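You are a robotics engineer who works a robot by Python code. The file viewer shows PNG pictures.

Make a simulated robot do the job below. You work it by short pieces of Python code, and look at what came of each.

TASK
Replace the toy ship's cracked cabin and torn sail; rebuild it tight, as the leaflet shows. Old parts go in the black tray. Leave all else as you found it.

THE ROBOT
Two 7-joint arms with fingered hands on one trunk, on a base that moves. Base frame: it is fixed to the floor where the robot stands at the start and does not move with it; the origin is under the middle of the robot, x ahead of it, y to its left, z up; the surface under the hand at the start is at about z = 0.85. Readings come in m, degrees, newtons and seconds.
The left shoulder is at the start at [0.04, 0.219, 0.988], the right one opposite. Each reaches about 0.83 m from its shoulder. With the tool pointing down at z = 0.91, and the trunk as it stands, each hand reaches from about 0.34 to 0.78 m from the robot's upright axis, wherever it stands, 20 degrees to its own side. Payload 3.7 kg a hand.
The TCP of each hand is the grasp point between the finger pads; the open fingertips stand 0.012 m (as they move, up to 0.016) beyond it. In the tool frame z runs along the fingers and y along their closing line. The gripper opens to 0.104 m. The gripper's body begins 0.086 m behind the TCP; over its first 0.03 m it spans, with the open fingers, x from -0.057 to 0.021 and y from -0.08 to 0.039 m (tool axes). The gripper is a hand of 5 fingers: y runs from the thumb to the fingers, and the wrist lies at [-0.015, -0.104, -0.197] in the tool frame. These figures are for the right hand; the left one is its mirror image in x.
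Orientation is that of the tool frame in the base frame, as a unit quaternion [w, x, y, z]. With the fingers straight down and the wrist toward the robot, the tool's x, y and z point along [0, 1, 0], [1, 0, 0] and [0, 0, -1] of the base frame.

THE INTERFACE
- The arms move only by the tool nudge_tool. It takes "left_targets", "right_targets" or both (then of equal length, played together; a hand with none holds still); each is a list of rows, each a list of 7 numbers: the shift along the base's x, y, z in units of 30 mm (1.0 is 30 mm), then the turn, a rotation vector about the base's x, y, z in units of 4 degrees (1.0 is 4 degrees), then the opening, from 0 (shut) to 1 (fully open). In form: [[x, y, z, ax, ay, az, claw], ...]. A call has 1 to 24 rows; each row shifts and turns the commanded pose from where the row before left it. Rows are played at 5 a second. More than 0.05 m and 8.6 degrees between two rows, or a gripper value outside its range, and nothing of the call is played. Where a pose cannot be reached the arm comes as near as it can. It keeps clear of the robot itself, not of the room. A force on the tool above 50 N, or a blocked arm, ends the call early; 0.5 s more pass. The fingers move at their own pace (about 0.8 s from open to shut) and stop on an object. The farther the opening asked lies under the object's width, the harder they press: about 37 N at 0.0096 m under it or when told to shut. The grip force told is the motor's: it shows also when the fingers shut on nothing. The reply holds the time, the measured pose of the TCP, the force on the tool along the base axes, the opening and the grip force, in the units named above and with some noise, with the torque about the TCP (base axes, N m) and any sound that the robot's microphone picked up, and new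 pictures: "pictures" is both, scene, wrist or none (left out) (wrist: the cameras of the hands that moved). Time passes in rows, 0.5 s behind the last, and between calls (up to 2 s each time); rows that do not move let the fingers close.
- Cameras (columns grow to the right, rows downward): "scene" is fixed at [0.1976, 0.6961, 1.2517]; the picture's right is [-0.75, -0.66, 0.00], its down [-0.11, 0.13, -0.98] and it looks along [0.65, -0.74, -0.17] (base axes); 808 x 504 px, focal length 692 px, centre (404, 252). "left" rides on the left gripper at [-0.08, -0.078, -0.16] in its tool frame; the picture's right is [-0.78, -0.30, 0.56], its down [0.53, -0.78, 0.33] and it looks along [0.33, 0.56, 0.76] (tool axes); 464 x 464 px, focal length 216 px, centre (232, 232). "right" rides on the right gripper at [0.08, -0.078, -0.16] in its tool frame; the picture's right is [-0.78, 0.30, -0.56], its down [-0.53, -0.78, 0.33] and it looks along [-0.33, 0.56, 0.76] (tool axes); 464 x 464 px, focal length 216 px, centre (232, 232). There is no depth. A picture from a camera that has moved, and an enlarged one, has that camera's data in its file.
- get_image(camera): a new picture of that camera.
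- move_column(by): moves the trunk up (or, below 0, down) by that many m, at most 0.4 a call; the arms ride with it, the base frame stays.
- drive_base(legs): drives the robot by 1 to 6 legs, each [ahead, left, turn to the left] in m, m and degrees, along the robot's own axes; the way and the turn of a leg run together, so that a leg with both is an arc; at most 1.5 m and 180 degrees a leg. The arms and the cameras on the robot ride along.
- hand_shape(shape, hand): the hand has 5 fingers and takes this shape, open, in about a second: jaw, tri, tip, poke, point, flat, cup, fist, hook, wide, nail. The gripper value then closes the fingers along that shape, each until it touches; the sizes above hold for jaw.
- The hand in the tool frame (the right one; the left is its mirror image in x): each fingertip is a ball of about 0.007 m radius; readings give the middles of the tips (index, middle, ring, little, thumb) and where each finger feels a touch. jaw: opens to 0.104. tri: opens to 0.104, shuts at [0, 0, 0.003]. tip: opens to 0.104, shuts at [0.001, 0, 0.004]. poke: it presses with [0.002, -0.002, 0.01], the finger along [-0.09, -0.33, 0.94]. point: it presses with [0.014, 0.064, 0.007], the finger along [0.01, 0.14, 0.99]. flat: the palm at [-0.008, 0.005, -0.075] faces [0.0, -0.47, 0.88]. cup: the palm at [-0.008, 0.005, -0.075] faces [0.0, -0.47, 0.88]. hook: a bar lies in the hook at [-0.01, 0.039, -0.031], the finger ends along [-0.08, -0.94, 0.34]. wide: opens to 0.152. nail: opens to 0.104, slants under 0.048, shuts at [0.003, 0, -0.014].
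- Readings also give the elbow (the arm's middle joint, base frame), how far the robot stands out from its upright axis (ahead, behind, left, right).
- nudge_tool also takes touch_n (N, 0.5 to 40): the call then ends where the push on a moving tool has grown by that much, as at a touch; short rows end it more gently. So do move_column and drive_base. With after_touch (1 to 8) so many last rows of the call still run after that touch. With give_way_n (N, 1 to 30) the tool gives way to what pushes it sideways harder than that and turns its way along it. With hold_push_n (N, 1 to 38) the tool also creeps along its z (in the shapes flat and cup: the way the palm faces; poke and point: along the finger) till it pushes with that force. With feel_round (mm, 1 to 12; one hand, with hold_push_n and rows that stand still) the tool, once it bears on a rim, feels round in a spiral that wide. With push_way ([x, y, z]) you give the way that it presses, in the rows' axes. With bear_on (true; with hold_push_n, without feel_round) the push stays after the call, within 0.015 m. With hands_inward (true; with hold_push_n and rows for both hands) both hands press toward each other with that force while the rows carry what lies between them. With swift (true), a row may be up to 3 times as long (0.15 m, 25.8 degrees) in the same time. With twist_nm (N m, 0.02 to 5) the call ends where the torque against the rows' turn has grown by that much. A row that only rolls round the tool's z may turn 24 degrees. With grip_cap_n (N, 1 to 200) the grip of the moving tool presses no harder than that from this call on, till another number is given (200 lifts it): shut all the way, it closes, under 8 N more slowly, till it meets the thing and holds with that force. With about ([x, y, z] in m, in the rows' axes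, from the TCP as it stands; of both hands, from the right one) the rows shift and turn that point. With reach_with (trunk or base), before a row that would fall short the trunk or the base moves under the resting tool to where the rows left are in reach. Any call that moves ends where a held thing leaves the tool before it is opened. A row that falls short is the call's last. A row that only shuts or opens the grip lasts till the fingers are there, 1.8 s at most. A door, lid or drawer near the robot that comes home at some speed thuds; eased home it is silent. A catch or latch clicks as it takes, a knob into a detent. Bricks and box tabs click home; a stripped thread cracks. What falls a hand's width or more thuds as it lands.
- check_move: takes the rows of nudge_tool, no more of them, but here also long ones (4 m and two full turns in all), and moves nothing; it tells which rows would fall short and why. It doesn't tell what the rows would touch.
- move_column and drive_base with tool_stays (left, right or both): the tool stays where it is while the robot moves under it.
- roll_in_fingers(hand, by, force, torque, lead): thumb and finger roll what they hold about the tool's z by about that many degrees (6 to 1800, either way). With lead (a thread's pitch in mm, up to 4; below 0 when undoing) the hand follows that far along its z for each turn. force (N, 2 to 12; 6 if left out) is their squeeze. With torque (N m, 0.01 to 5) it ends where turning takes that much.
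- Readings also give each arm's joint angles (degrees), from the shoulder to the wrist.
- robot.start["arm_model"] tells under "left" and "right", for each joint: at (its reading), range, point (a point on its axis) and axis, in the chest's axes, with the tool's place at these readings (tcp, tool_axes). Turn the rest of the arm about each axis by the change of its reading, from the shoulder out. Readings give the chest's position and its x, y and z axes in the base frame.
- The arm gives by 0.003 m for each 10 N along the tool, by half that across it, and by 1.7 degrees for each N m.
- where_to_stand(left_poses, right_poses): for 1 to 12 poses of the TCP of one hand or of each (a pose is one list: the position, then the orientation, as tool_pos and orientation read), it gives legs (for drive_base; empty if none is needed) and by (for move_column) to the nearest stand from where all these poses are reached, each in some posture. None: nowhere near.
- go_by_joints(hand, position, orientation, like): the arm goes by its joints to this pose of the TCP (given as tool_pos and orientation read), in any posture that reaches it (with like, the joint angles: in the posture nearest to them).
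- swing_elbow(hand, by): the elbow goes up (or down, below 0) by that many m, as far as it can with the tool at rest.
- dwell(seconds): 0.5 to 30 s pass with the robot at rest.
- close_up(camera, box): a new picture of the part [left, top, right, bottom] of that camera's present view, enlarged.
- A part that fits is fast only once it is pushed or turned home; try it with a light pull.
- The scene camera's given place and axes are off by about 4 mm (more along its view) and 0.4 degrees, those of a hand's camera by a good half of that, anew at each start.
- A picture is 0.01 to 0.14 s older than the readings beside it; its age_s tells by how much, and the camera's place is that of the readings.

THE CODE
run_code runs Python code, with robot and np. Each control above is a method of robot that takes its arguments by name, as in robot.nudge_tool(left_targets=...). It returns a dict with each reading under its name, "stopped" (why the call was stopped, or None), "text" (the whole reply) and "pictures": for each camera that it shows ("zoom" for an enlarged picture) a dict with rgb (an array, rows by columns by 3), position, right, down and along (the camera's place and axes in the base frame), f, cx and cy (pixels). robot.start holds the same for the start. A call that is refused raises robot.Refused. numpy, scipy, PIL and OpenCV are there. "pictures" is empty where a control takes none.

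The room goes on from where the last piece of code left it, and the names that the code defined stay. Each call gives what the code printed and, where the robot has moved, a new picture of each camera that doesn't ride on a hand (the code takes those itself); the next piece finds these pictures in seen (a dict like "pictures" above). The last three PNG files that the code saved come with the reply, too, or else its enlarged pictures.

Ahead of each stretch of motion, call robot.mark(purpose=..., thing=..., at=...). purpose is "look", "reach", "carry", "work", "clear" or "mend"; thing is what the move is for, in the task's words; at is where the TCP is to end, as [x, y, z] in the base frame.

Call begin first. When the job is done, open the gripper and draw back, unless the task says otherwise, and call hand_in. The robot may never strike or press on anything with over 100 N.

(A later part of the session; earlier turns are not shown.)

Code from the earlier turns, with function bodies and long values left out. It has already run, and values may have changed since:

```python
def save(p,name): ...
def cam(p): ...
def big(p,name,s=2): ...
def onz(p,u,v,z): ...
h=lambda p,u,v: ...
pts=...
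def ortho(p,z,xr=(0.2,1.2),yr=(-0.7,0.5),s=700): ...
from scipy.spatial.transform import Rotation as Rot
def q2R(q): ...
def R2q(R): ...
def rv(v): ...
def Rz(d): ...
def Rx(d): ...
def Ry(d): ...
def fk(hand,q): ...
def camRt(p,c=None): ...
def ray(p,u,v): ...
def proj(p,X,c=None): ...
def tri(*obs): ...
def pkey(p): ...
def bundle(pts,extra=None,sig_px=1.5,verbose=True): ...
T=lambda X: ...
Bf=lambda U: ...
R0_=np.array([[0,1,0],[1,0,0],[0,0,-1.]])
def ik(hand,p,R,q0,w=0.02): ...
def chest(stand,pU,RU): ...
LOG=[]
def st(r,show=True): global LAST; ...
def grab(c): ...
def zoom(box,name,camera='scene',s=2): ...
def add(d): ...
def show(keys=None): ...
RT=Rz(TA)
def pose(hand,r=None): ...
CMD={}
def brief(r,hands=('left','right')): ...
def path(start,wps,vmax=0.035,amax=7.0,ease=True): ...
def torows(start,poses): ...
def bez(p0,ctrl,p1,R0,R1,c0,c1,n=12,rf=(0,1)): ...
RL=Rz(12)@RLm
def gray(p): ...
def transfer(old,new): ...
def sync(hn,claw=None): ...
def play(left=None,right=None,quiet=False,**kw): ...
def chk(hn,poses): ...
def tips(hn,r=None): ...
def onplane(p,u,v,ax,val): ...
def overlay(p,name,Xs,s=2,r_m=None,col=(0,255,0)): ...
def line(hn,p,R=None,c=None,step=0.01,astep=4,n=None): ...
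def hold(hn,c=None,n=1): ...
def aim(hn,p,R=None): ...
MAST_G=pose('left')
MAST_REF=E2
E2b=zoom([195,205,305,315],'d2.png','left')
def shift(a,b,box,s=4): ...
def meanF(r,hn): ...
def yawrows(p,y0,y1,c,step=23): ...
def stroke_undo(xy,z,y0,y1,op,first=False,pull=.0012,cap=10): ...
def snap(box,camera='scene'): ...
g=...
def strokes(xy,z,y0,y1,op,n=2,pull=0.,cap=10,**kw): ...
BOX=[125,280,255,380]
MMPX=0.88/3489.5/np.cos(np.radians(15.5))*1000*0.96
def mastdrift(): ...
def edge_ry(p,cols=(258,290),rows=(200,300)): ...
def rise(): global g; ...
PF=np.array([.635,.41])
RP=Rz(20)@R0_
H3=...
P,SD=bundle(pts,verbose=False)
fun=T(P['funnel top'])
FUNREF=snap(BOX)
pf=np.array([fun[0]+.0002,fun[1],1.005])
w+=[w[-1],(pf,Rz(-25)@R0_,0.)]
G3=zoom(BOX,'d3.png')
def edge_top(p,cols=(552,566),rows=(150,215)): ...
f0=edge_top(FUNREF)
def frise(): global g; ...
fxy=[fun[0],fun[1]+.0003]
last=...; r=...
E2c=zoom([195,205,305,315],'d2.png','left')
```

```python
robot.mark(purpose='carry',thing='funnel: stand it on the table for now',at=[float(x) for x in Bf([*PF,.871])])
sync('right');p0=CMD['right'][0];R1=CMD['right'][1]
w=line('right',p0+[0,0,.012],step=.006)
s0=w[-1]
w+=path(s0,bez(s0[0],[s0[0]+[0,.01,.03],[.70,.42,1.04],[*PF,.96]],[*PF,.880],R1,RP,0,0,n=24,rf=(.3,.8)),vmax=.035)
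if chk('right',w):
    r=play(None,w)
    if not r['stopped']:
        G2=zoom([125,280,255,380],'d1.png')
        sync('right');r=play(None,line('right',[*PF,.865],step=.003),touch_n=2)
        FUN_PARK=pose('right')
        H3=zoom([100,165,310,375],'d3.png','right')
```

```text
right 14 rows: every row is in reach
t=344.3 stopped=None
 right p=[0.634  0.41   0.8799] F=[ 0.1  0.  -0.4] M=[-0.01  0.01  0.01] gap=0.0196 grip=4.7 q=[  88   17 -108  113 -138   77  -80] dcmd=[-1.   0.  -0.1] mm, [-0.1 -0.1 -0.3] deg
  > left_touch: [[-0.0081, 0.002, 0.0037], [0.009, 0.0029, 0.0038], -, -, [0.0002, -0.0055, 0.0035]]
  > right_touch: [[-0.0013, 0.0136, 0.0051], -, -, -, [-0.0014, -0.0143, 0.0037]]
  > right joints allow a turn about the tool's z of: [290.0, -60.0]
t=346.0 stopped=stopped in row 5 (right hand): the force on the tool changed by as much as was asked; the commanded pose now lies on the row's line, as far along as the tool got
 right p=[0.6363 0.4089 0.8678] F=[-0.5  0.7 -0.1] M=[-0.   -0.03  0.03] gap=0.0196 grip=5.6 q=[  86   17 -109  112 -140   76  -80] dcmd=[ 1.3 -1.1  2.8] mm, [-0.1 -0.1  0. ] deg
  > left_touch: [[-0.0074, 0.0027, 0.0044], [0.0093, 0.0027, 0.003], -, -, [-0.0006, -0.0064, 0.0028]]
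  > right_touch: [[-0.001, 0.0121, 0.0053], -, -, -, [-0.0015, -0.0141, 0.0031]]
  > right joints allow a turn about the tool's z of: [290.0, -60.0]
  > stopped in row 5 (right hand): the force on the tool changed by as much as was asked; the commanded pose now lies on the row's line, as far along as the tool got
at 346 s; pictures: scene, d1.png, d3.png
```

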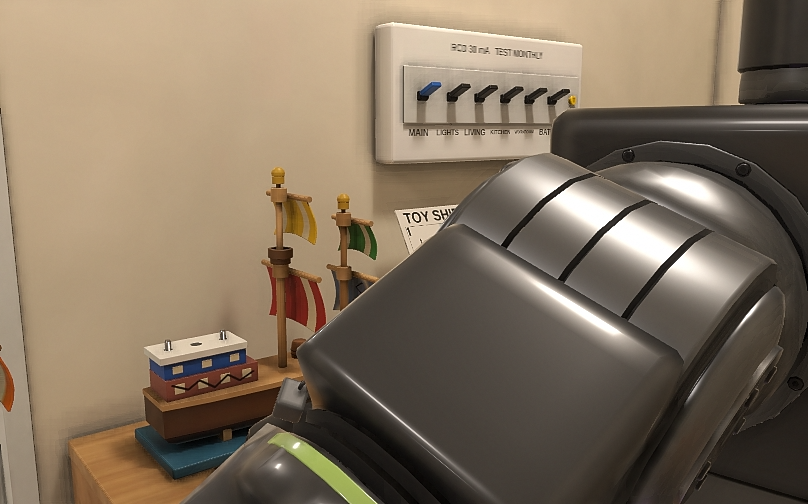

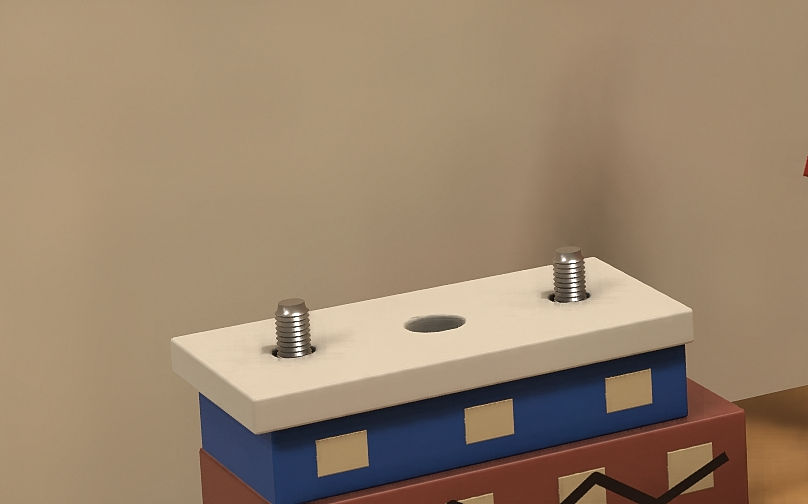

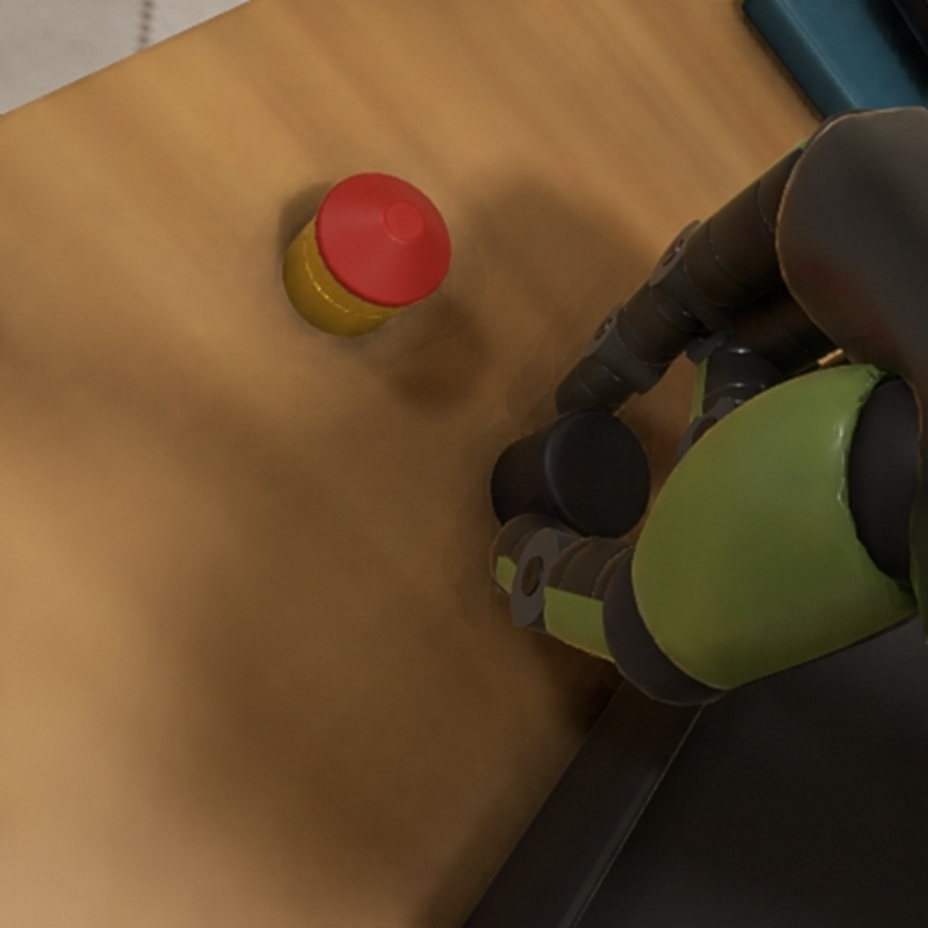

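```python
print(FUN_PARK[0],onz(H3,403/2,222/2,.853+.032)@RT)
RS=Rz(-.6)@R0_;SC=np.array([.8764,.3975])
robot.mark(purpose='reach',thing='white cabin roof',at=[float(x) for x in Bf([*SC,.985])])
p0=CMD['right'][0];R1=CMD['right'][1]
w=[(p0,R1,.40)]+[(p0+[0,0,.012],R1,.40)]
s0=w[-1]
w+=path(s0,bez(s0[0],[s0[0]+[0,0,.12],[.74,.41,1.07],[.875,.40,1.08]],[*SC,1.04],R1,RS,.40,1.,n=24,rf=(.25,.9)),vmax=.035)
if chk('right',w):
    r=play(None,w)
    r=st(robot.hand_shape(shape='tri',hand='right'),False);brief(r,['right']);print(r['right_fingertips'])
    I3=zoom([150,195,310,355],'d3.png','right');I1=zoom([125,280,255,380],'d1.png')
```

```text
[0.6363 0.4089 0.8678] [0.6339 0.4679 0.885 ]
right 14 rows: every row is in reach
t=349.8 stopped=None
 right p=[0.8757 0.3978 1.0406] F=[0.5 0.2 0. ] M=[ 0.05 -0.    0.01] gap=0.0980 grip=0.1 q=[ 100    9  -97   59 -112   74 -114] dcmd=[-0.7  0.3  0.6] mm, [0.2 0.3 0.4] deg
  > left_touch: [[-0.0082, 0.0029, 0.0032], [0.0083, 0.0038, 0.0033], -, -, [0.0001, -0.0062, 0.0028]]
  > right joints allow a turn about the tool's z of: [40.0, -40.0]
t=350.7 stopped=None
 right p=[0.8756 0.3978 1.0405] F=[1.2 0.1 0.4] M=[-0.02  0.03  0.  ] gap=0.0938 grip=0.1 q=[ 100    9  -97   59 -113   74 -114] dcmd=[-0.8  0.3  0.5] mm, [0.3 0.2 0.4] deg
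  > left_touch: [[-0.0082, 0.0029, 0.0044], [0.0092, 0.0028, 0.0034], -, -, [0.0006, -0.0061, 0.0026]]
[[0.0083, 0.0547, 0.0043], [-0.0089, 0.0529, 0.004], [-0.0255, -0.007, -0.056], [-0.0367, -0.0078, -0.0619], [0.0003, -0.0598, 0.0009]]
at 351 s; pictures: scene, d3.png, d1.png
```

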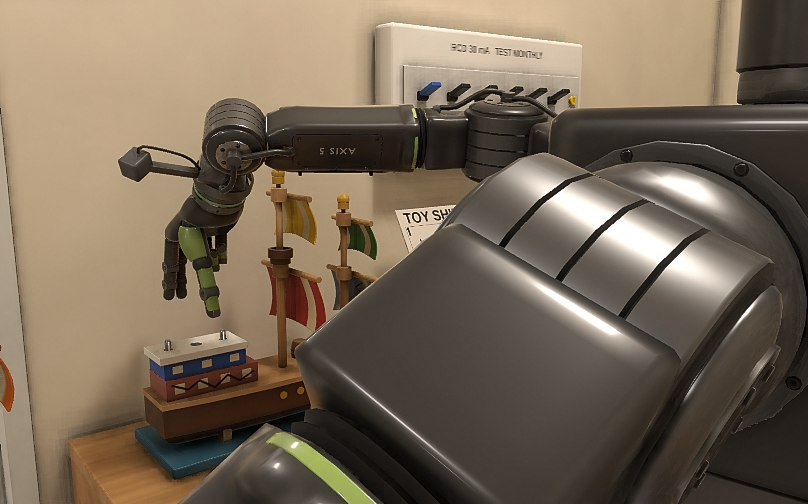

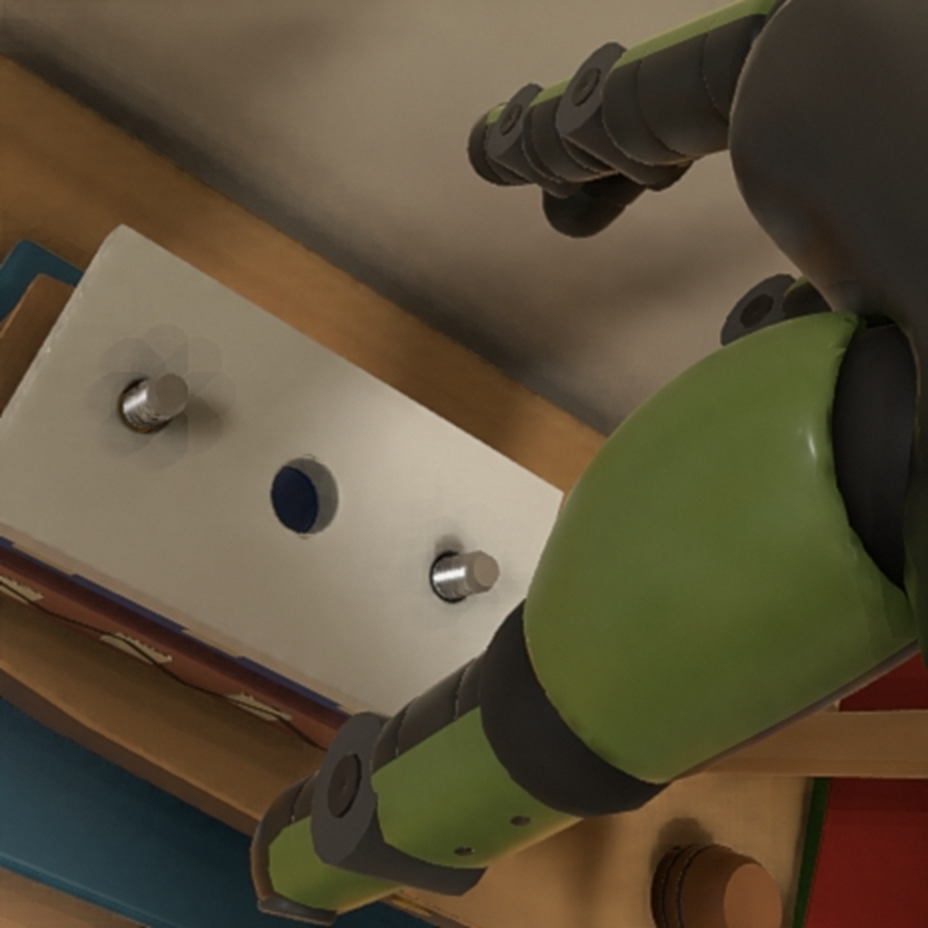

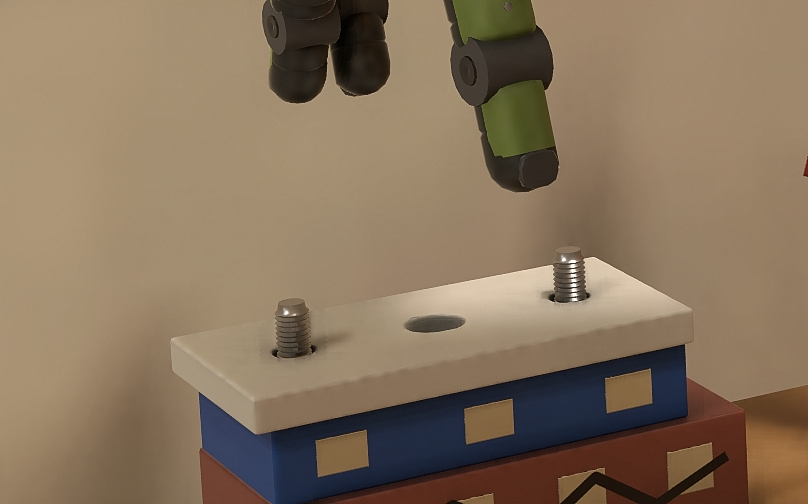

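```python
add({'rod1':[h(I3,171,392),(I1,291,302)],'rod2':[h(I3,484,570),(I1,568,250)],'hole1':[h(I3,145,405),(I1,293,351)],'hole2':[h(I3,455,577),(I1,569,297)],
'miz hole':[h(I3,304,495),(I1,435,323)],'roof c far-stern':[h(I3,122,225),(I1,172,338)],'roof c far-bow':[h(I3,566,493),(I1,593,258)]})
P,SD=bundle(pts);show(['rod1','rod2','hole1','hole2','miz hole','lantern top','funnel top','roof c far-stern','roof c far-bow'])
sync('right',1.)
pg=np.array([*SC,.987])
w=line('right',pg,RS,.68,step=.014);w+=[w[-1],(pg,RS,0.)]
r=play(None,w,grip_cap_n=9);print(r['right_fingertips'])
ROOF_G=pose('right')
J3=zoom([130,165,310,345],'d3.png','right');J1=zoom([125,280,255,380],'d1.png')
```

```text
scene [1.631  1.0851 6.2848] [-0.2319  0.233  -0.0291] sd [2.1729 2.6336 1.7419] [0.1735 0.1152 0.1021]
left [-0.9015  1.7551 -0.1846] [-0.1365 -0.0757 -0.1277] sd [0.9053 1.2975 1.2419] [0.1178 0.1094 0.109 ]
right [ 0.4387 -0.4825 -0.8843] [-0.1642 -0.1107  0.0999] sd [0.9909 1.3856 1.0652] [0.0965 0.1007 0.0677]
rms 0.5617530700407672
rod1                   [0.8764 0.4325 0.998 ] [1.6 1.  1.1] [0.1, 0.1]
rod2                   [0.8759 0.363  0.9978] [1.6 1.1 1.1] [0.2, 0.2]
hole1                  [0.8766 0.4328 0.9858] [1.6 1.  1.1] [0.0, 0.0]
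hole2                  [0.8764 0.3623 0.9857] [1.6 1.1 1.1] [0.4, 0.4]
miz hole               [0.8762 0.3979 0.9859] [1.6 1.  1. ] [0.5, 1.2, 0.4, 0.3, 0.6, 0.5, 0.1, 0.4, 0.3]
lantern top            [0.8767 0.4326 1.0179] [1.6 0.9 1. ] [0.2, 0.4, 0.6, 0.2, 0.5, 0.3, 0.2]
funnel top             [0.8757 0.3627 1.009 ] [1.5 1.  1. ] [0.3, 1.6, 0.6, 1.0, 0.6, 0.4, 0.2]
roof c far-stern       [0.905  0.4518 0.9859] [1.6 0.9 1. ] [0.4, 0.3, 0.6, 0.4, 0.3, 0.2, 0.2, 0.5, 0.1]
roof c far-bow         [0.9043 0.343  0.9857] [1.6 1.  1.1] [0.7, 1.6, 0.8, 0.5, 0.6, 0.4]
t=355.8 stopped=None
 right p=[0.8765 0.3992 0.9869] F=[ 0.8 -0.2 -0.3] M=[-0.02 -0.01  0.04] gap=0.0541 grip=9.1 q=[  95    9  -99   59 -116   70 -110] dcmd=[ 0.1  1.7 -0.1] mm, [-0.1  0.2 -0.1] deg
  > left_mean force: [0.03, -0.02, -0.51]
  > left_touch: [[-0.0079, 0.0031, 0.0043], [0.009, 0.0031, 0.0028], -, -, [-0.0001, -0.0058, 0.0036]]
  > right_mean force: [0.26, -0.12, -0.2]
  > right_touch: [[0.0084, 0.0267, 0.0042], [-0.0088, 0.0271, 0.0041], -, -, [-0.0002, -0.0307, 0.0028]]
  > right joints allow a turn about the tool's z of: [40.0, -40.0]
[[0.0094, 0.0323, 0.0028], [-0.0093, 0.0325, 0.0037], [-0.0255, -0.007, -0.056], [-0.0363, -0.0077, -0.0628], [-0.0003, -0.0362, 0.0029]]
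at 356 s; pictures: scene, d3.png, d1.png
```

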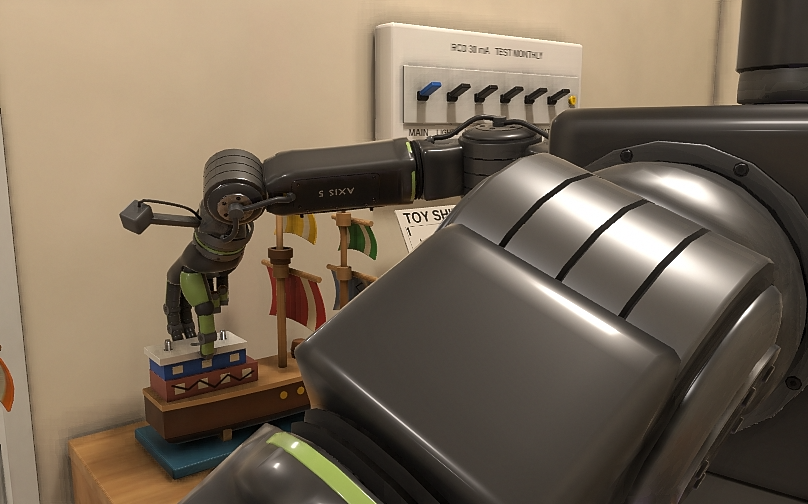

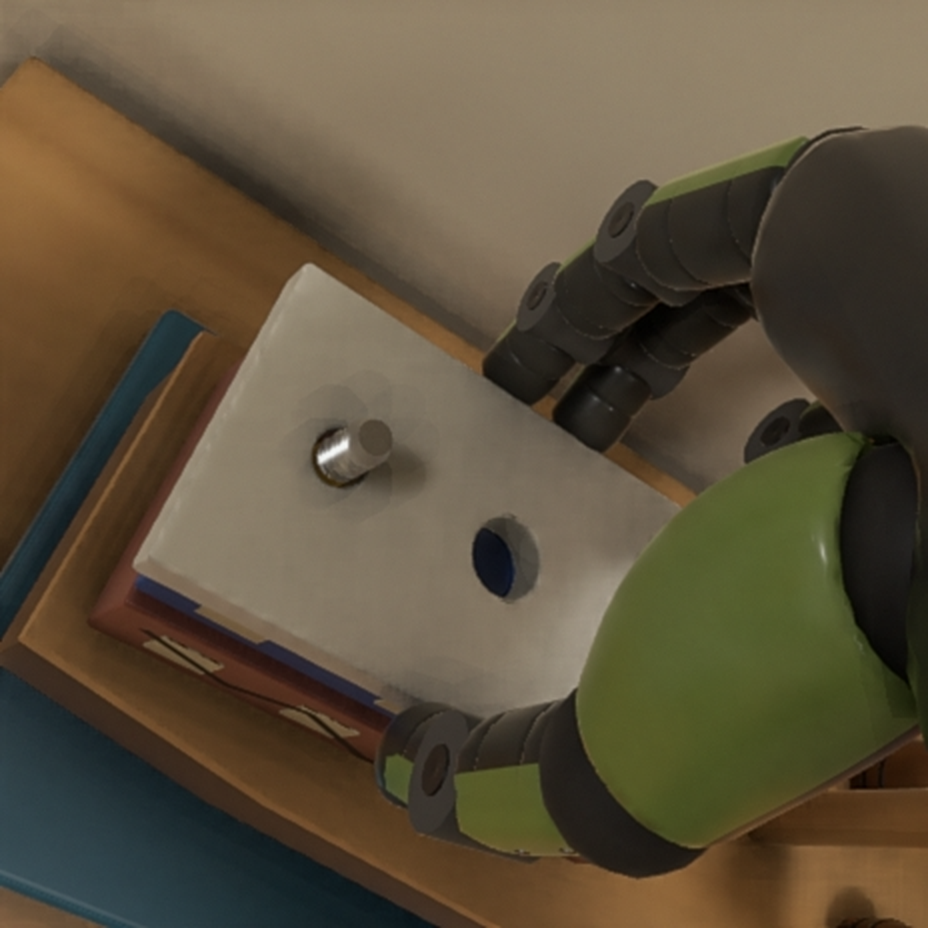

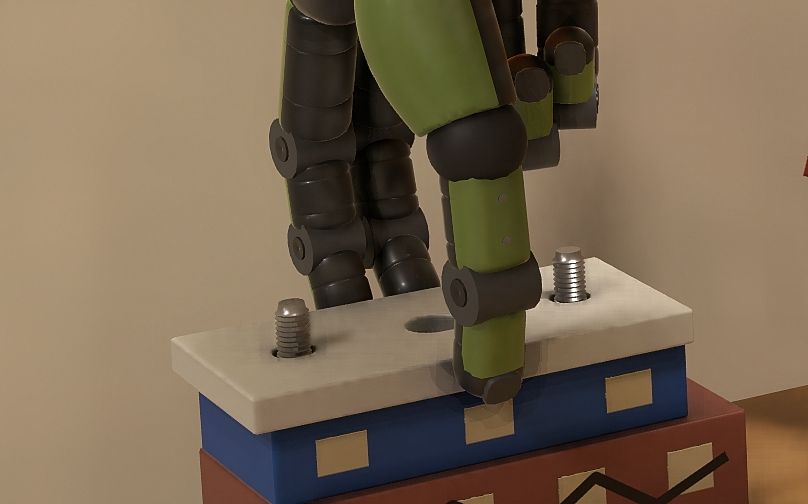

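```python
PR=np.array([.735,.445])
robot.mark(purpose='carry',thing='white cabin roof: lay it on the table for now',at=[float(x) for x in Bf([*PR,.865])])
r=play(None,line('right',CMD['right'][0]+[0,0,.028],step=.005),touch_n=4)
K3=zoom([130,165,310,345],'d3.png','right');K1=zoom([125,280,255,380],'d1.png')
ROOF_UP=pose('right')
```

```text
t=357.4 stopped=None
 right p=[0.8769 0.3962 1.0143] F=[ 1.4 -0.4  0. ] M=[-0.02 -0.02 -0.01] gap=0.0524 grip=9.3 q=[  98    9  -98   59 -114   72 -112] dcmd=[ 0.5 -1.3 -0.7] mm, [-0.1  0.2 -0.1] deg
  > left_touch: [[-0.0088, 0.002, 0.0041], [0.0085, 0.003, 0.0038], -, -, [0.0, -0.006, 0.0024]]
  > right_touch: [[0.0088, 0.0275, 0.0031], [-0.0092, 0.027, 0.0044], -, -, [-0.0002, -0.0306, 0.0033]]
  > right joints allow a turn about the tool's z of: [40.0, -40.0]
at 357 s; pictures: scene, d3.png, d1.png
```

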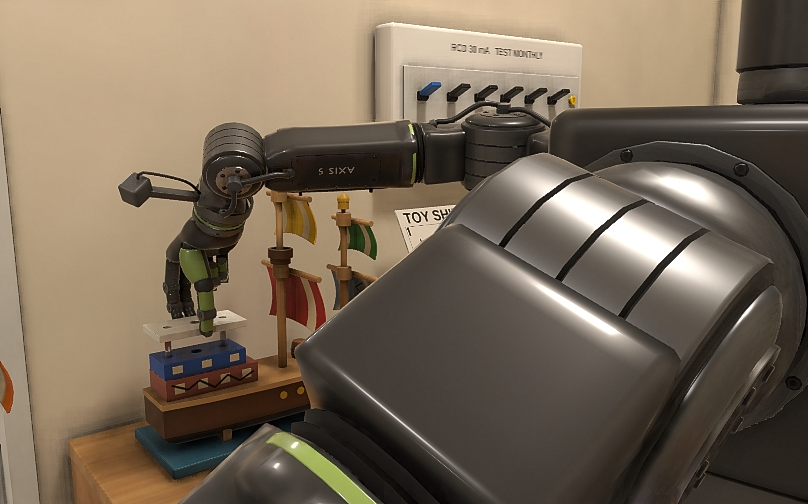

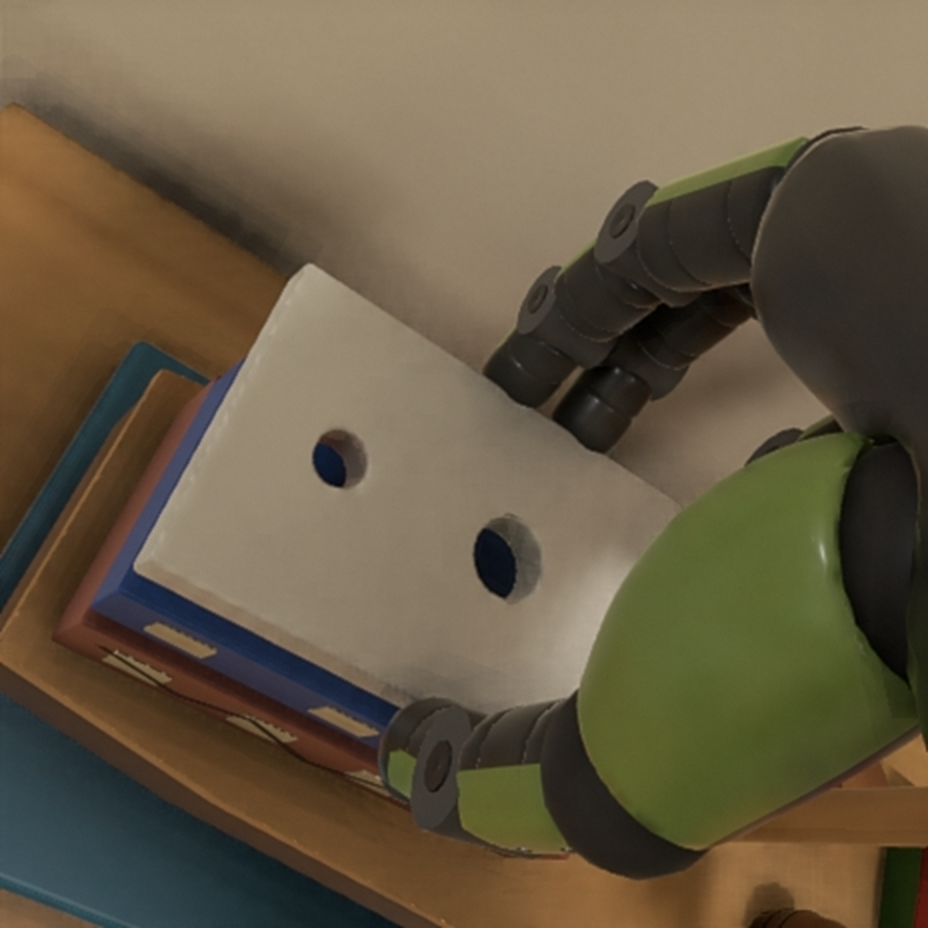

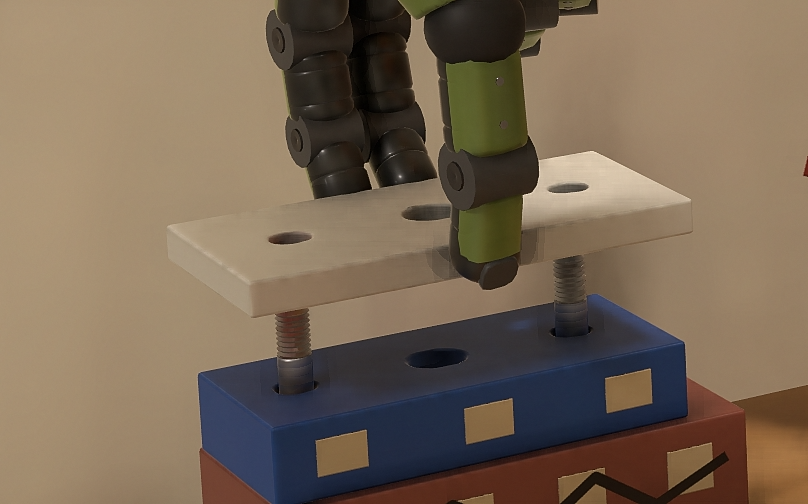

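```python
OFF={'right':np.array([.08,-.078,-.16]),'left':np.array([-.08,-.078,-.16])};MR={};MT={}
allp=[v for v in list(globals().values()) if isinstance(v,dict) and 'rgb' in v and v.get('cam') in('left','right')]
LOGA=[robot.start]+LOG
for hn in OFF:
    seenk=set();Rs=[];ts=[]
    for p in allp:
        if p['cam']!=hn: continue
        k=tuple(np.round(p['position'],4))
        if k in seenk: continue
        seenk.add(k)
        Rc,tc=camRt(p,np.zeros(6))
        best=min(LOGA,key=lambda r:np.linalg.norm(np.array(r[hn+'_tool_pos'])+q2R(r[hn+'_orientation'])@OFF[hn]-tc))
        R=q2R(best[hn+'_orientation']);Rs.append(R.T@Rc);ts.append(R.T@(tc-np.array(best[hn+'_tool_pos'])))
    m=Rot.from_matrix(Rs).mean();MR[hn]=m.as_matrix();MT[hn]=np.mean(ts,0)
    print(hn,len(ts),MT[hn],np.std(ts,0),np.degrees((Rot.from_matrix(Rs)*m.inv()).as_rotvec()).std(0));print(MR[hn].T)
def ppose(p):
    hn=p['cam'];Rc,tc=camRt(p,np.zeros(6));R=Rc@MR[hn].T
    return RT.T@(tc-R@MT[hn]),RT.T@R
def ang(R,R0=R0_): return np.degrees(Rot.from_matrix(R@R0.T).as_rotvec()).round(2)
for n in('G3','H3','I3','J3','K3'):
    p,R=ppose(globals()[n]);print(n,p,ang(R))
print(CMD['right'][0])
```

```text
right 11 [ 0.0809 -0.0783 -0.1604] [0.0006 0.0007 0.0007] [0.0638 0.0394 0.0612]
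[[-0.7766  0.296  -0.5561]
 [-0.534  -0.7777  0.3318]
 [-0.3343  0.5546  0.762 ]]
left 8 [-0.0803 -0.078  -0.1598] [0.0004 0.0006 0.0007] [0.0698 0.0665 0.1285]
[[-0.7768 -0.2967  0.5555]
 [ 0.5348 -0.7765  0.3332]
 [ 0.3325  0.5559  0.7618]]
Traceback (most recent call last):
  File "code50", line 22, in <module>
    p,R=ppose(globals()[n]);print(n,p,ang(R))
        ~~~~~^^^^^^^^^^^^^^
  File "code50", line 18, in ppose
    hn=p['cam'];Rc,tc=camRt(p,np.zeros(6));R=Rc@MR[hn].T
                                                ~~^^^^
KeyError: 'scene'
at 357 s; pictures: none, as the robot has not moved
```

```python
MT['right']=np.array([.0804,-.0782,-.1602]);MT['left']=np.array([-.0803,-.0781,-.1600])
for n in('F3','H3','I3','J3','K3'):
    p,R=ppose(globals()[n]);print(n,p,ang(R))
print(CMD['right'][0],ang(CMD['right'][1]))
def cpose(hn): return ppose(grab(hn))
def sync(hn,claw=None):
    p,R=cpose(hn);CMD[hn]=[p,R,CMD[hn][2] if claw is None else claw]
def brief(r,hands=('left','right')):
    s='t=%.1f stopped=%s'%(r['clock'],r['stopped'])
    for hn in hands:
        p,R=cpose(hn)
        s+='\n %s p=%s F=%s M=%s gap=%.4f grip=%.1f q=%s'%(hn,p,(RT.T@np.array(r[hn+'_wrist_force'])).round(1),(RT.T@np.array(r[hn+'_ft_torque'])).round(2),r[hn+'_finger_gap'],r[hn+'_grip_force'],np.round(r[hn+'_joint angles']).astype(int))
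        s+=' dcmd=%s mm, %s deg'%(((p-CMD[hn][0])*1000).round(1),np.degrees(Rot.from_matrix(R@CMD[hn][1].T).as_rotvec()).round(1))
    known=('clock','left_tool_pos','right_tool_pos','orientation','wrist_force:','ft_torque','finger_gap','grip_force','_shape','fingertips','joint angles','elbow','trunk travel','robot x','stands out','chest','joints allow','stopped in')
    for l in r['text'].split('\n'):
        if not any(k in l.split(':')[0]+':' for k in known): s+='\n  > '+l
    print(s)
print('mast grasp',ppose(MAST_REF)[0],ang(ppose(MAST_REF)[1],RL), MAST_G[0])
```

```text
F3 [0.8755 0.4326 1.0492] [ 0.01 -0.07  0.18]
H3 [0.6357 0.4096 0.8694] [-0.19 -0.05 19.7 ]
I3 [0.875  0.3991 1.0398] [ 0.16  0.16 -0.18]
J3 [0.8778 0.3982 0.9872] [-0.06  0.19 -0.8 ]
K3 [0.8761 0.3975 1.0148] [-0.13  0.19 -0.74]
[0.8764 0.3975 1.015 ] [ 0.   0.  -0.6]
mast grasp [0.8754 0.398  1.0697] [-0.05 -0.07 -0.08] [0.8756 0.3981 1.0705]
at 357 s; pictures: none, as the robot has not moved
```

```python
for p,uv in((J3,(90,623)),(K3,(53,638)),(G3,(21,708))):
    print(2*proj(p,P['red c near-stern bot']),uv)
print(2*proj(J3,P['rod1']),(373,441),2*proj(J3,P['hole1']),(339,457))
a=snap([130,165,310,345],'right');print(a['position'],K3['position'])
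for r in LOG[-6:]: print(T(r['right_tool_pos']),T(r['left_tool_pos']),r['chest position'])
for p in(E2b,E2c,grab('left')):print(ppose(p)[0])
```

```text
[ 79.5883 623.2908] (90, 623)
[ 46.2244 632.3426] (53, 638)
[ 576.2077 1231.669 ] (21, 708)
[365.8541 441.4457] (373, 441) [331.6895 458.9403] (339, 457)
[0.8706 0.3331 1.1751] [0.8706 0.3331 1.1751]
[0.634  0.41   0.8799] [0.7076 0.6641 1.0608] [0.2653, 0.264, 1.1832]
[0.6363 0.4089 0.8678] [0.7078 0.664  1.0606] [0.2653, 0.2639, 1.1832]
[0.8757 0.3978 1.0406] [0.7077 0.6639 1.0607] [0.2661, 0.264, 1.1832]
[0.8756 0.3978 1.0405] [0.7078 0.664  1.0607] [0.266, 0.264, 1.1832]
[0.8765 0.3992 0.9869] [0.7078 0.664  1.0607] [0.266, 0.264, 1.1832]
[0.8769 0.3962 1.0143] [0.7076 0.6641 1.0606] [0.266, 0.264, 1.1832]
[0.709  0.6644 1.0607]
[0.7102 0.6636 1.0611]
[0.7102 0.6631 1.0614]
at 357 s; pictures: 238_zoom.png
```

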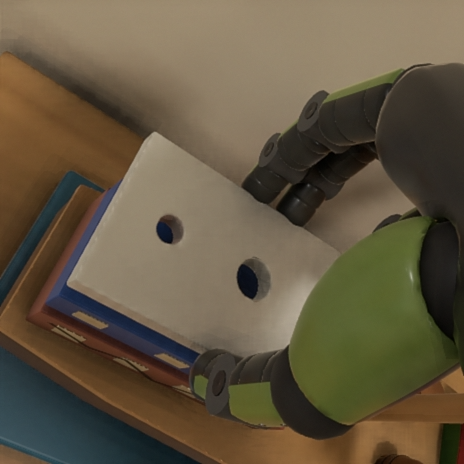

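```python
def mpose(hn):
    p1,R1=pose(hn);p2,R2=cpose(hn)
    return (p1+p2)/2,Rot.from_matrix([R1,R2]).mean().as_matrix()
def sync(hn,claw=None,k=1.):
    p,R=mpose(hn);c=CMD[hn]
    CMD[hn]=[c[0]+k*(p-c[0]),rv(k*Rot.from_matrix(R@c[1].T).as_rotvec())@c[1],c[2] if claw is None else claw]
def brief(r,hands=('left','right')):
    s='t=%.1f stopped=%s'%(r['clock'],r['stopped'] and r['stopped'][:90])
    for hn in hands:
        p,R=mpose(hn)
        s+='\n %s p=%s F=%s M=%s gap=%.4f grip=%.1f q=%s'%(hn,p,(RT.T@np.array(r[hn+'_wrist_force'])).round(1),(RT.T@np.array(r[hn+'_ft_torque'])).round(2),r[hn+'_finger_gap'],r[hn+'_grip_force'],np.round(r[hn+'_joint angles']).astype(int))
        s+=' dcmd=%s mm, %s deg'%(((p-CMD[hn][0])*1000).round(1),np.degrees(Rot.from_matrix(R@CMD[hn][1].T).as_rotvec()).round(1))
    known=('clock','left_tool_pos','right_tool_pos','orientation','wrist_force:','ft_torque','finger_gap','grip_force','_shape','fingertips','joint angles','elbow','trunk travel','robot x','stands out','chest','joints allow','stopped in')
    for l in r['text'].split('\n'):
        if not any(k in l.split(':')[0]+':' for k in known): s+='\n  > '+l
    print(s)
def setdown(hn,z,step=.003,touch=2.5,**kw):
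    p=CMD[hn][0].copy();R=CMD[hn][1]
    w=line(hn,[p[0],p[1],z],step=step)
    r=play(w if hn=='left' else None,w if hn=='right' else None,touch_n=touch,**kw)
    CMD[hn][0]=np.array([p[0],p[1],CMD[hn][0][2]]);CMD[hn][1]=R
    return r
s0=CMD['right']
w=path(s0,bez(s0[0],[s0[0]+[-.03,0,.012],[.745,.44,1.03],[*PR,.95]],[*PR,.875],RS,RS,0,0,n=24),vmax=.03)
if chk('right',w):
    r=play(None,w);sync('right',k=.4)
    G2=zoom([125,280,255,400],'d1.png')
    r=setdown('right',.858)
    H3=zoom([130,165,310,345],'d3.png','right')
```

```text
right 10 rows: every row is in reach
t=360.0 stopped=None
 right p=[0.7347 0.4466 0.8747] F=[ 0.5 -0.4 -0.5] M=[-0.    0.01  0.01] gap=0.0524 grip=8.5 q=[  88    6 -108   84 -128   76  -78] dcmd=[-0.3  1.6 -0.3] mm, [-0.1  0.2 -0.1] deg
  > left_touch: [[-0.0091, 0.0018, 0.0038], [0.0093, 0.0025, 0.0029], -, -, [-0.0014, -0.0052, 0.0032]]
  > right_touch: [[0.0077, 0.0265, 0.0042], [-0.0085, 0.0267, 0.0034], -, -, [-0.0004, -0.0314, 0.0035]]
t=361.8 stopped=stopped in row 6 (right hand): the force on the tool changed by as much as was asked; the 
 right p=[0.7346 0.4453 0.8616] F=[ 0.4 -0.   0. ] M=[ 0.02 -0.06  0.03] gap=0.0519 grip=8.8 q=[  86    6 -108   83 -130   76  -77] dcmd=[-0.2 -0.3  3.6] mm, [-0.   0.  -0.1] deg
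  > left_touch: [[-0.0098, 0.0017, 0.0037], [0.0078, 0.0028, 0.0033], -, -, [-0.0014, -0.0056, 0.003]]
  > right_touch: [[0.0103, 0.0276, 0.0059], [-0.009, 0.0269, 0.0035], -, -, [-0.001, -0.0309, 0.0031]]
at 362 s; pictures: scene, d1.png, d3.png
```

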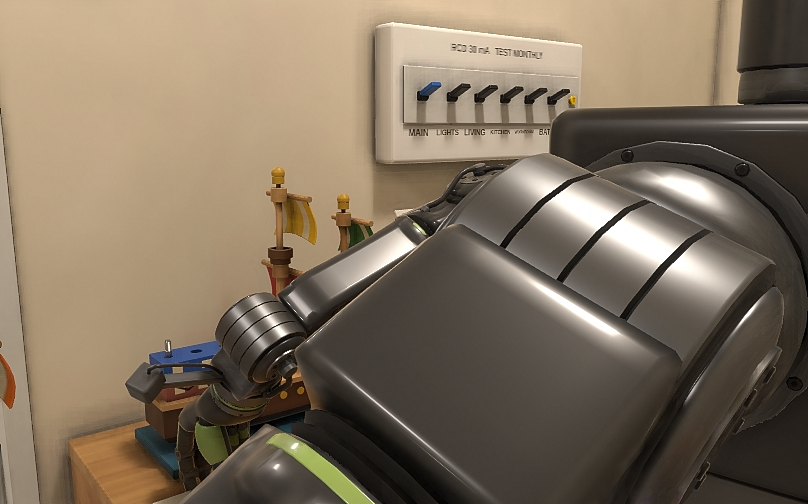

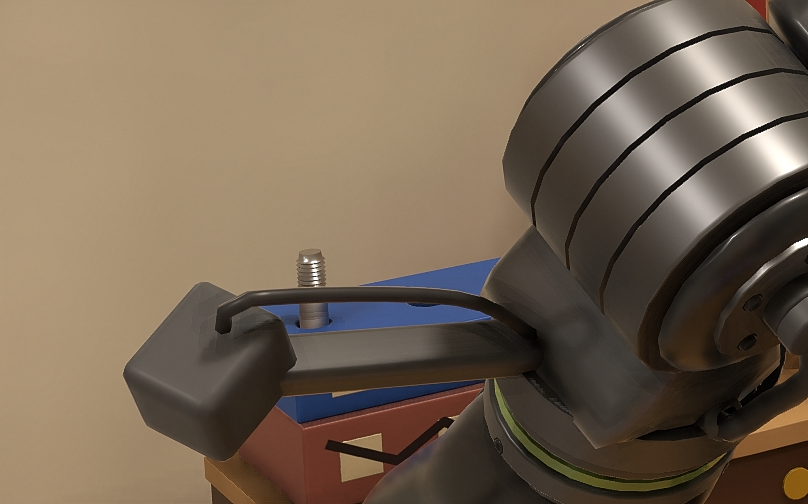

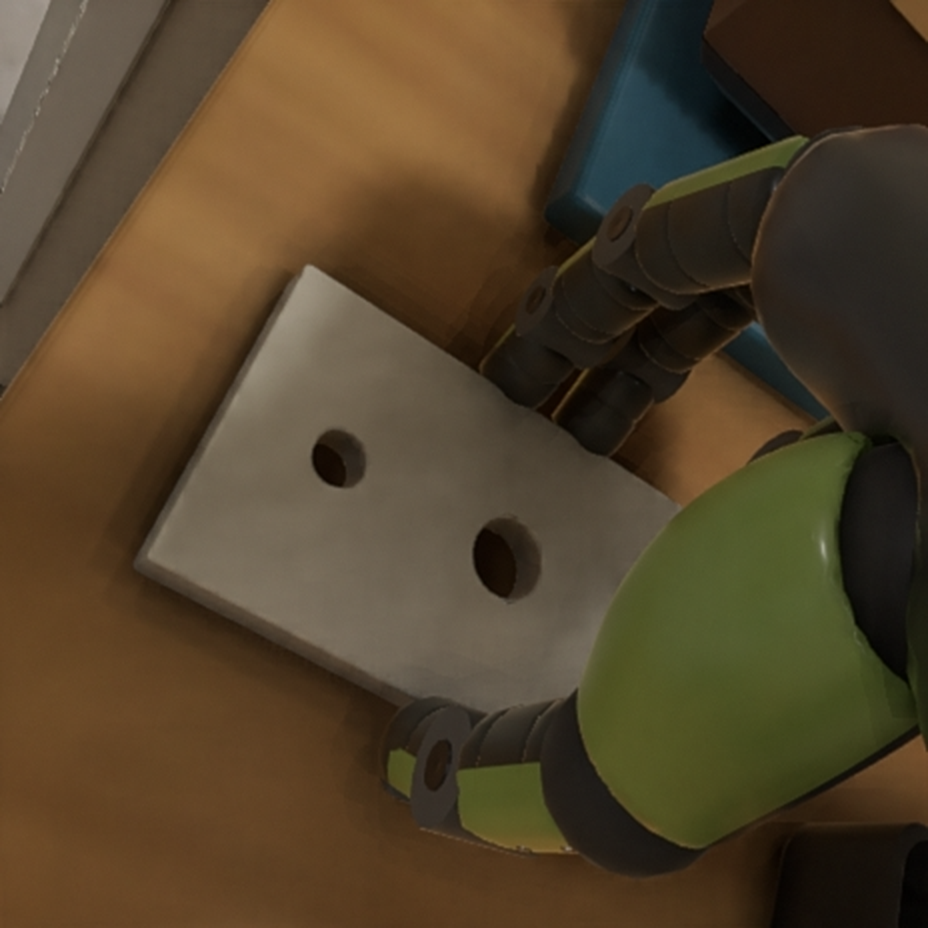

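```python
ROOF_PARK=[CMD['right'][0].copy(),RS];ROOF_PARK_IMG=H3;print(ROOF_PARK[0])
robot.mark(purpose='reach',thing='blue cabin',at=[float(x) for x in Bf([*SC,.9715])])
p0=CMD['right'][0]
w=[(p0+[0,0,.001],RS,.68)]
s0=w[-1]
w+=path(s0,bez(s0[0],[s0[0]+[0,0,.11],[.79,.42,1.06],[*SC,1.06]],[*SC,1.0],RS,RS,.68,.64,n=24),vmax=.035)
if chk('right',w):
    r=play(None,w);sync('right',k=.4)
    pg=np.array([*SC,.9715])
    w=line('right',pg,RS,.60,step=.012);w+=[w[-1],(pg,RS,0.)]
    r=play(None,w,grip_cap_n=10);print(r['right_fingertips'])
    BLUE_G=mpose('right')
    JB3=zoom([130,165,310,345],'d3.png','right');JB1=zoom([125,280,255,380],'d1.png')
for uu in(.876,.886,.896):print('ring',onplane(J1,542,167,0,uu)-[.8765,.398,.987],'little',onplane(J1,578,128,0,uu)-[.8765,.398,.987])
```

```text
[0.7349 0.4456 0.8616]
right 11 rows: every row is in reach
t=364.5 stopped=None
 right p=[0.8742 0.3978 1.0002] F=[ 0.5 -0.8  0.9] M=[-0.01 -0.02  0.  ] gap=0.0668 grip=0.0 q=[  97    9 -100   60 -114   71 -110] dcmd=[-2.2  0.3  0.2] mm, [-0.   0.3 -0.1] deg
  > left_touch: [[-0.009, 0.0018, 0.0039], [0.0082, 0.0025, 0.0028], -, -, [-0.0014, -0.0055, 0.0029]]
t=366.5 stopped=None
 right p=[0.8768 0.3978 0.9718] F=[-0.8 -0.6 -0.2] M=[0.03 0.04 0.03] gap=0.0477 grip=10.3 q=[  94    9 -101   59 -116   68 -109] dcmd=[0.4 0.3 0.3] mm, [-0.1  0.3 -0.1] deg
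  > left_mean force: [0.17, 0.12, -0.04]
  > left_touch: [[-0.0098, 0.0016, 0.0034], [0.0092, 0.0028, 0.0031], -, -, [0.0002, -0.0064, 0.0028]]
  > right_mean force: [-0.29, 0.17, 0.02]
  > right_touch: [[0.0087, 0.0254, 0.0037], [-0.0084, 0.0246, 0.0043], -, -, [0.0004, -0.0264, 0.0036]]
[[0.0087, 0.0315, 0.0039], [-0.008, 0.0313, 0.0039], [-0.0237, -0.0071, -0.0578], [-0.0354, -0.0083, -0.0638], [0.0001, -0.0327, 0.0031]]
ring [-0.0005 -0.0296  0.0333] little [-0.0005 -0.0395  0.0416]
ring [ 0.0095 -0.0339  0.0304] little [ 0.0095 -0.0439  0.0389]
ring [ 0.0195 -0.0382  0.0275] little [ 0.0195 -0.0484  0.0361]
at 366 s; pictures: scene, d3.png, d1.png
```

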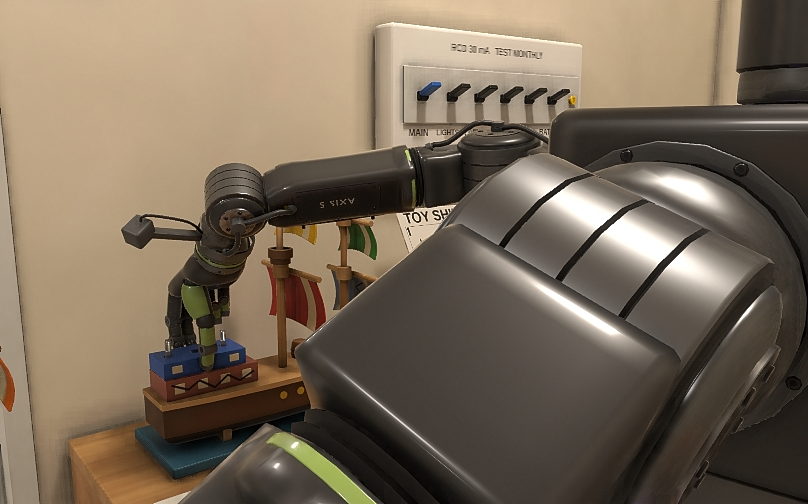

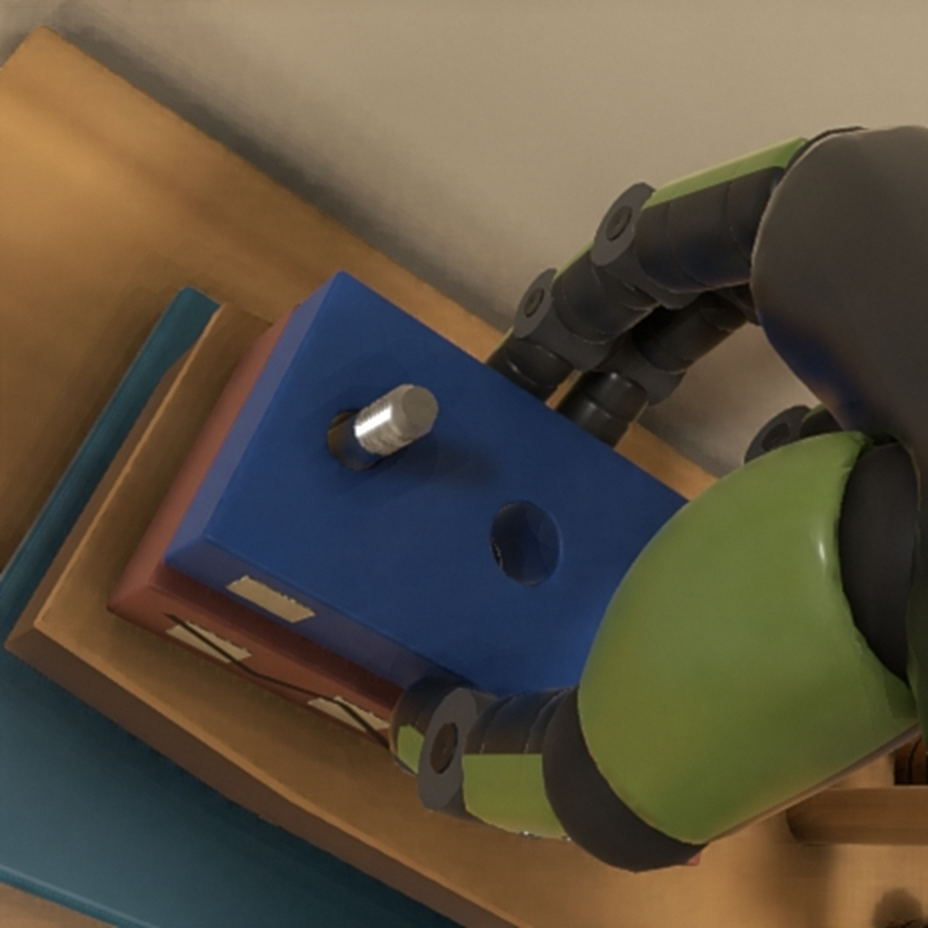

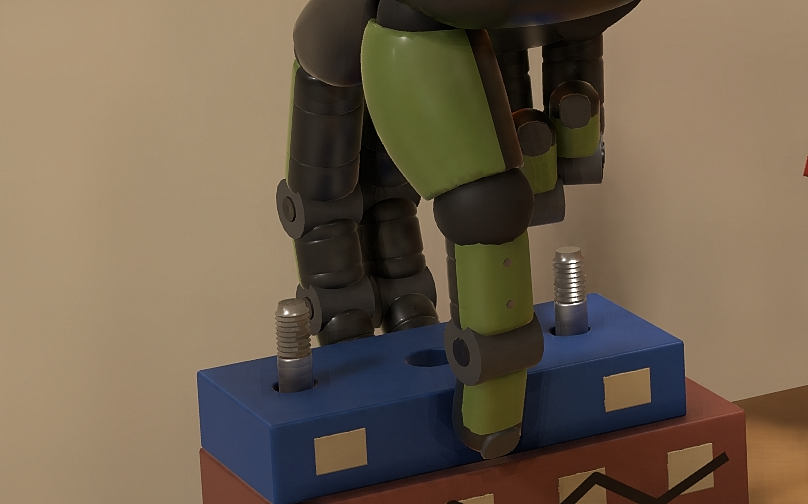

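```python
robot.mark(purpose='carry',thing='blue cabin: set it on the parked roof for now',at=[float(x) for x in Bf([*PR,.876])])
r=play(None,line('right',CMD['right'][0]+[0,0,.05],step=.005),touch_n=4)
KB3=zoom([130,165,310,345],'d3.png','right');KB1=zoom([125,280,255,400],'d1.png');BLUE_UP=mpose('right')
if not r['stopped']:
    s0=CMD['right']
    w=path(s0,bez(s0[0],[s0[0]+[-.03,0,.012],[.745,.44,1.04],[*PR,.96]],[*PR,.886],RS,RS,0,0,n=24),vmax=.03)
    r=play(None,w);sync('right',k=.4)
    r=setdown('right',.870)
    H3=zoom([130,165,310,345],'d2.png','right')
```

```text
t=368.9 stopped=None
 right p=[0.8761 0.3978 1.0217] F=[ 0.4 -0.2 -0.6] M=[ 0.03  0.02 -0.01] gap=0.0464 grip=9.7 q=[  98    9  -99   59 -113   72 -112] dcmd=[-0.3  0.3  0.2] mm, [-0.   0.3 -0.1] deg
  > left_touch: [[-0.0086, 0.0012, 0.0044], [0.0092, 0.0029, 0.004], -, -, [-0.0011, -0.0056, 0.0027]]
  > right_touch: [[0.0083, 0.0255, 0.0039], [-0.0088, 0.0253, 0.004], -, -, [0.0003, -0.0271, 0.003]]
t=371.3 stopped=None
 right p=[0.7361 0.4435 0.8856] F=[-0.4  0.  -0.9] M=[-0.   -0.03  0.  ] gap=0.0463 grip=10.5 q=[  90    6 -108   85 -127   77  -78] dcmd=[ 1.1 -1.5 -0.4] mm, [-0.   0.1 -0.1] deg
  > left_touch: [[-0.0091, 0.0023, 0.0038], [0.0093, 0.0031, 0.0037], -, -, [-0.0006, -0.005, 0.0031]]
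  > right_touch: [[0.0077, 0.0247, 0.0047], [-0.0085, 0.0248, 0.0039], -, -, [-0.0003, -0.0264, 0.0036]]
t=373.2 stopped=stopped in row 6 (right hand): the force on the tool changed by as much as was asked; the 
 right p=[0.7353 0.4445 0.8749] F=[ 0.3 -0.7 -0.1] M=[ 0.01 -0.02 -0.01] gap=0.0463 grip=9.8 q=[  88    6 -108   84 -128   76  -77] dcmd=[-0.1  0.2  4.9] mm, [-0.  -0.  -0.1] deg
  > left_touch: [[-0.0085, 0.0015, 0.0032], [0.0083, 0.0027, 0.0042], -, -, [-0.0006, -0.0063, 0.0029]]
  > right_touch: [[0.0078, 0.0254, 0.0038], [-0.0094, 0.025, 0.0037], -, -, [-0.0007, -0.0267, 0.003]]
at 373 s; pictures: scene, d3.png, d1.png, d2.png
```

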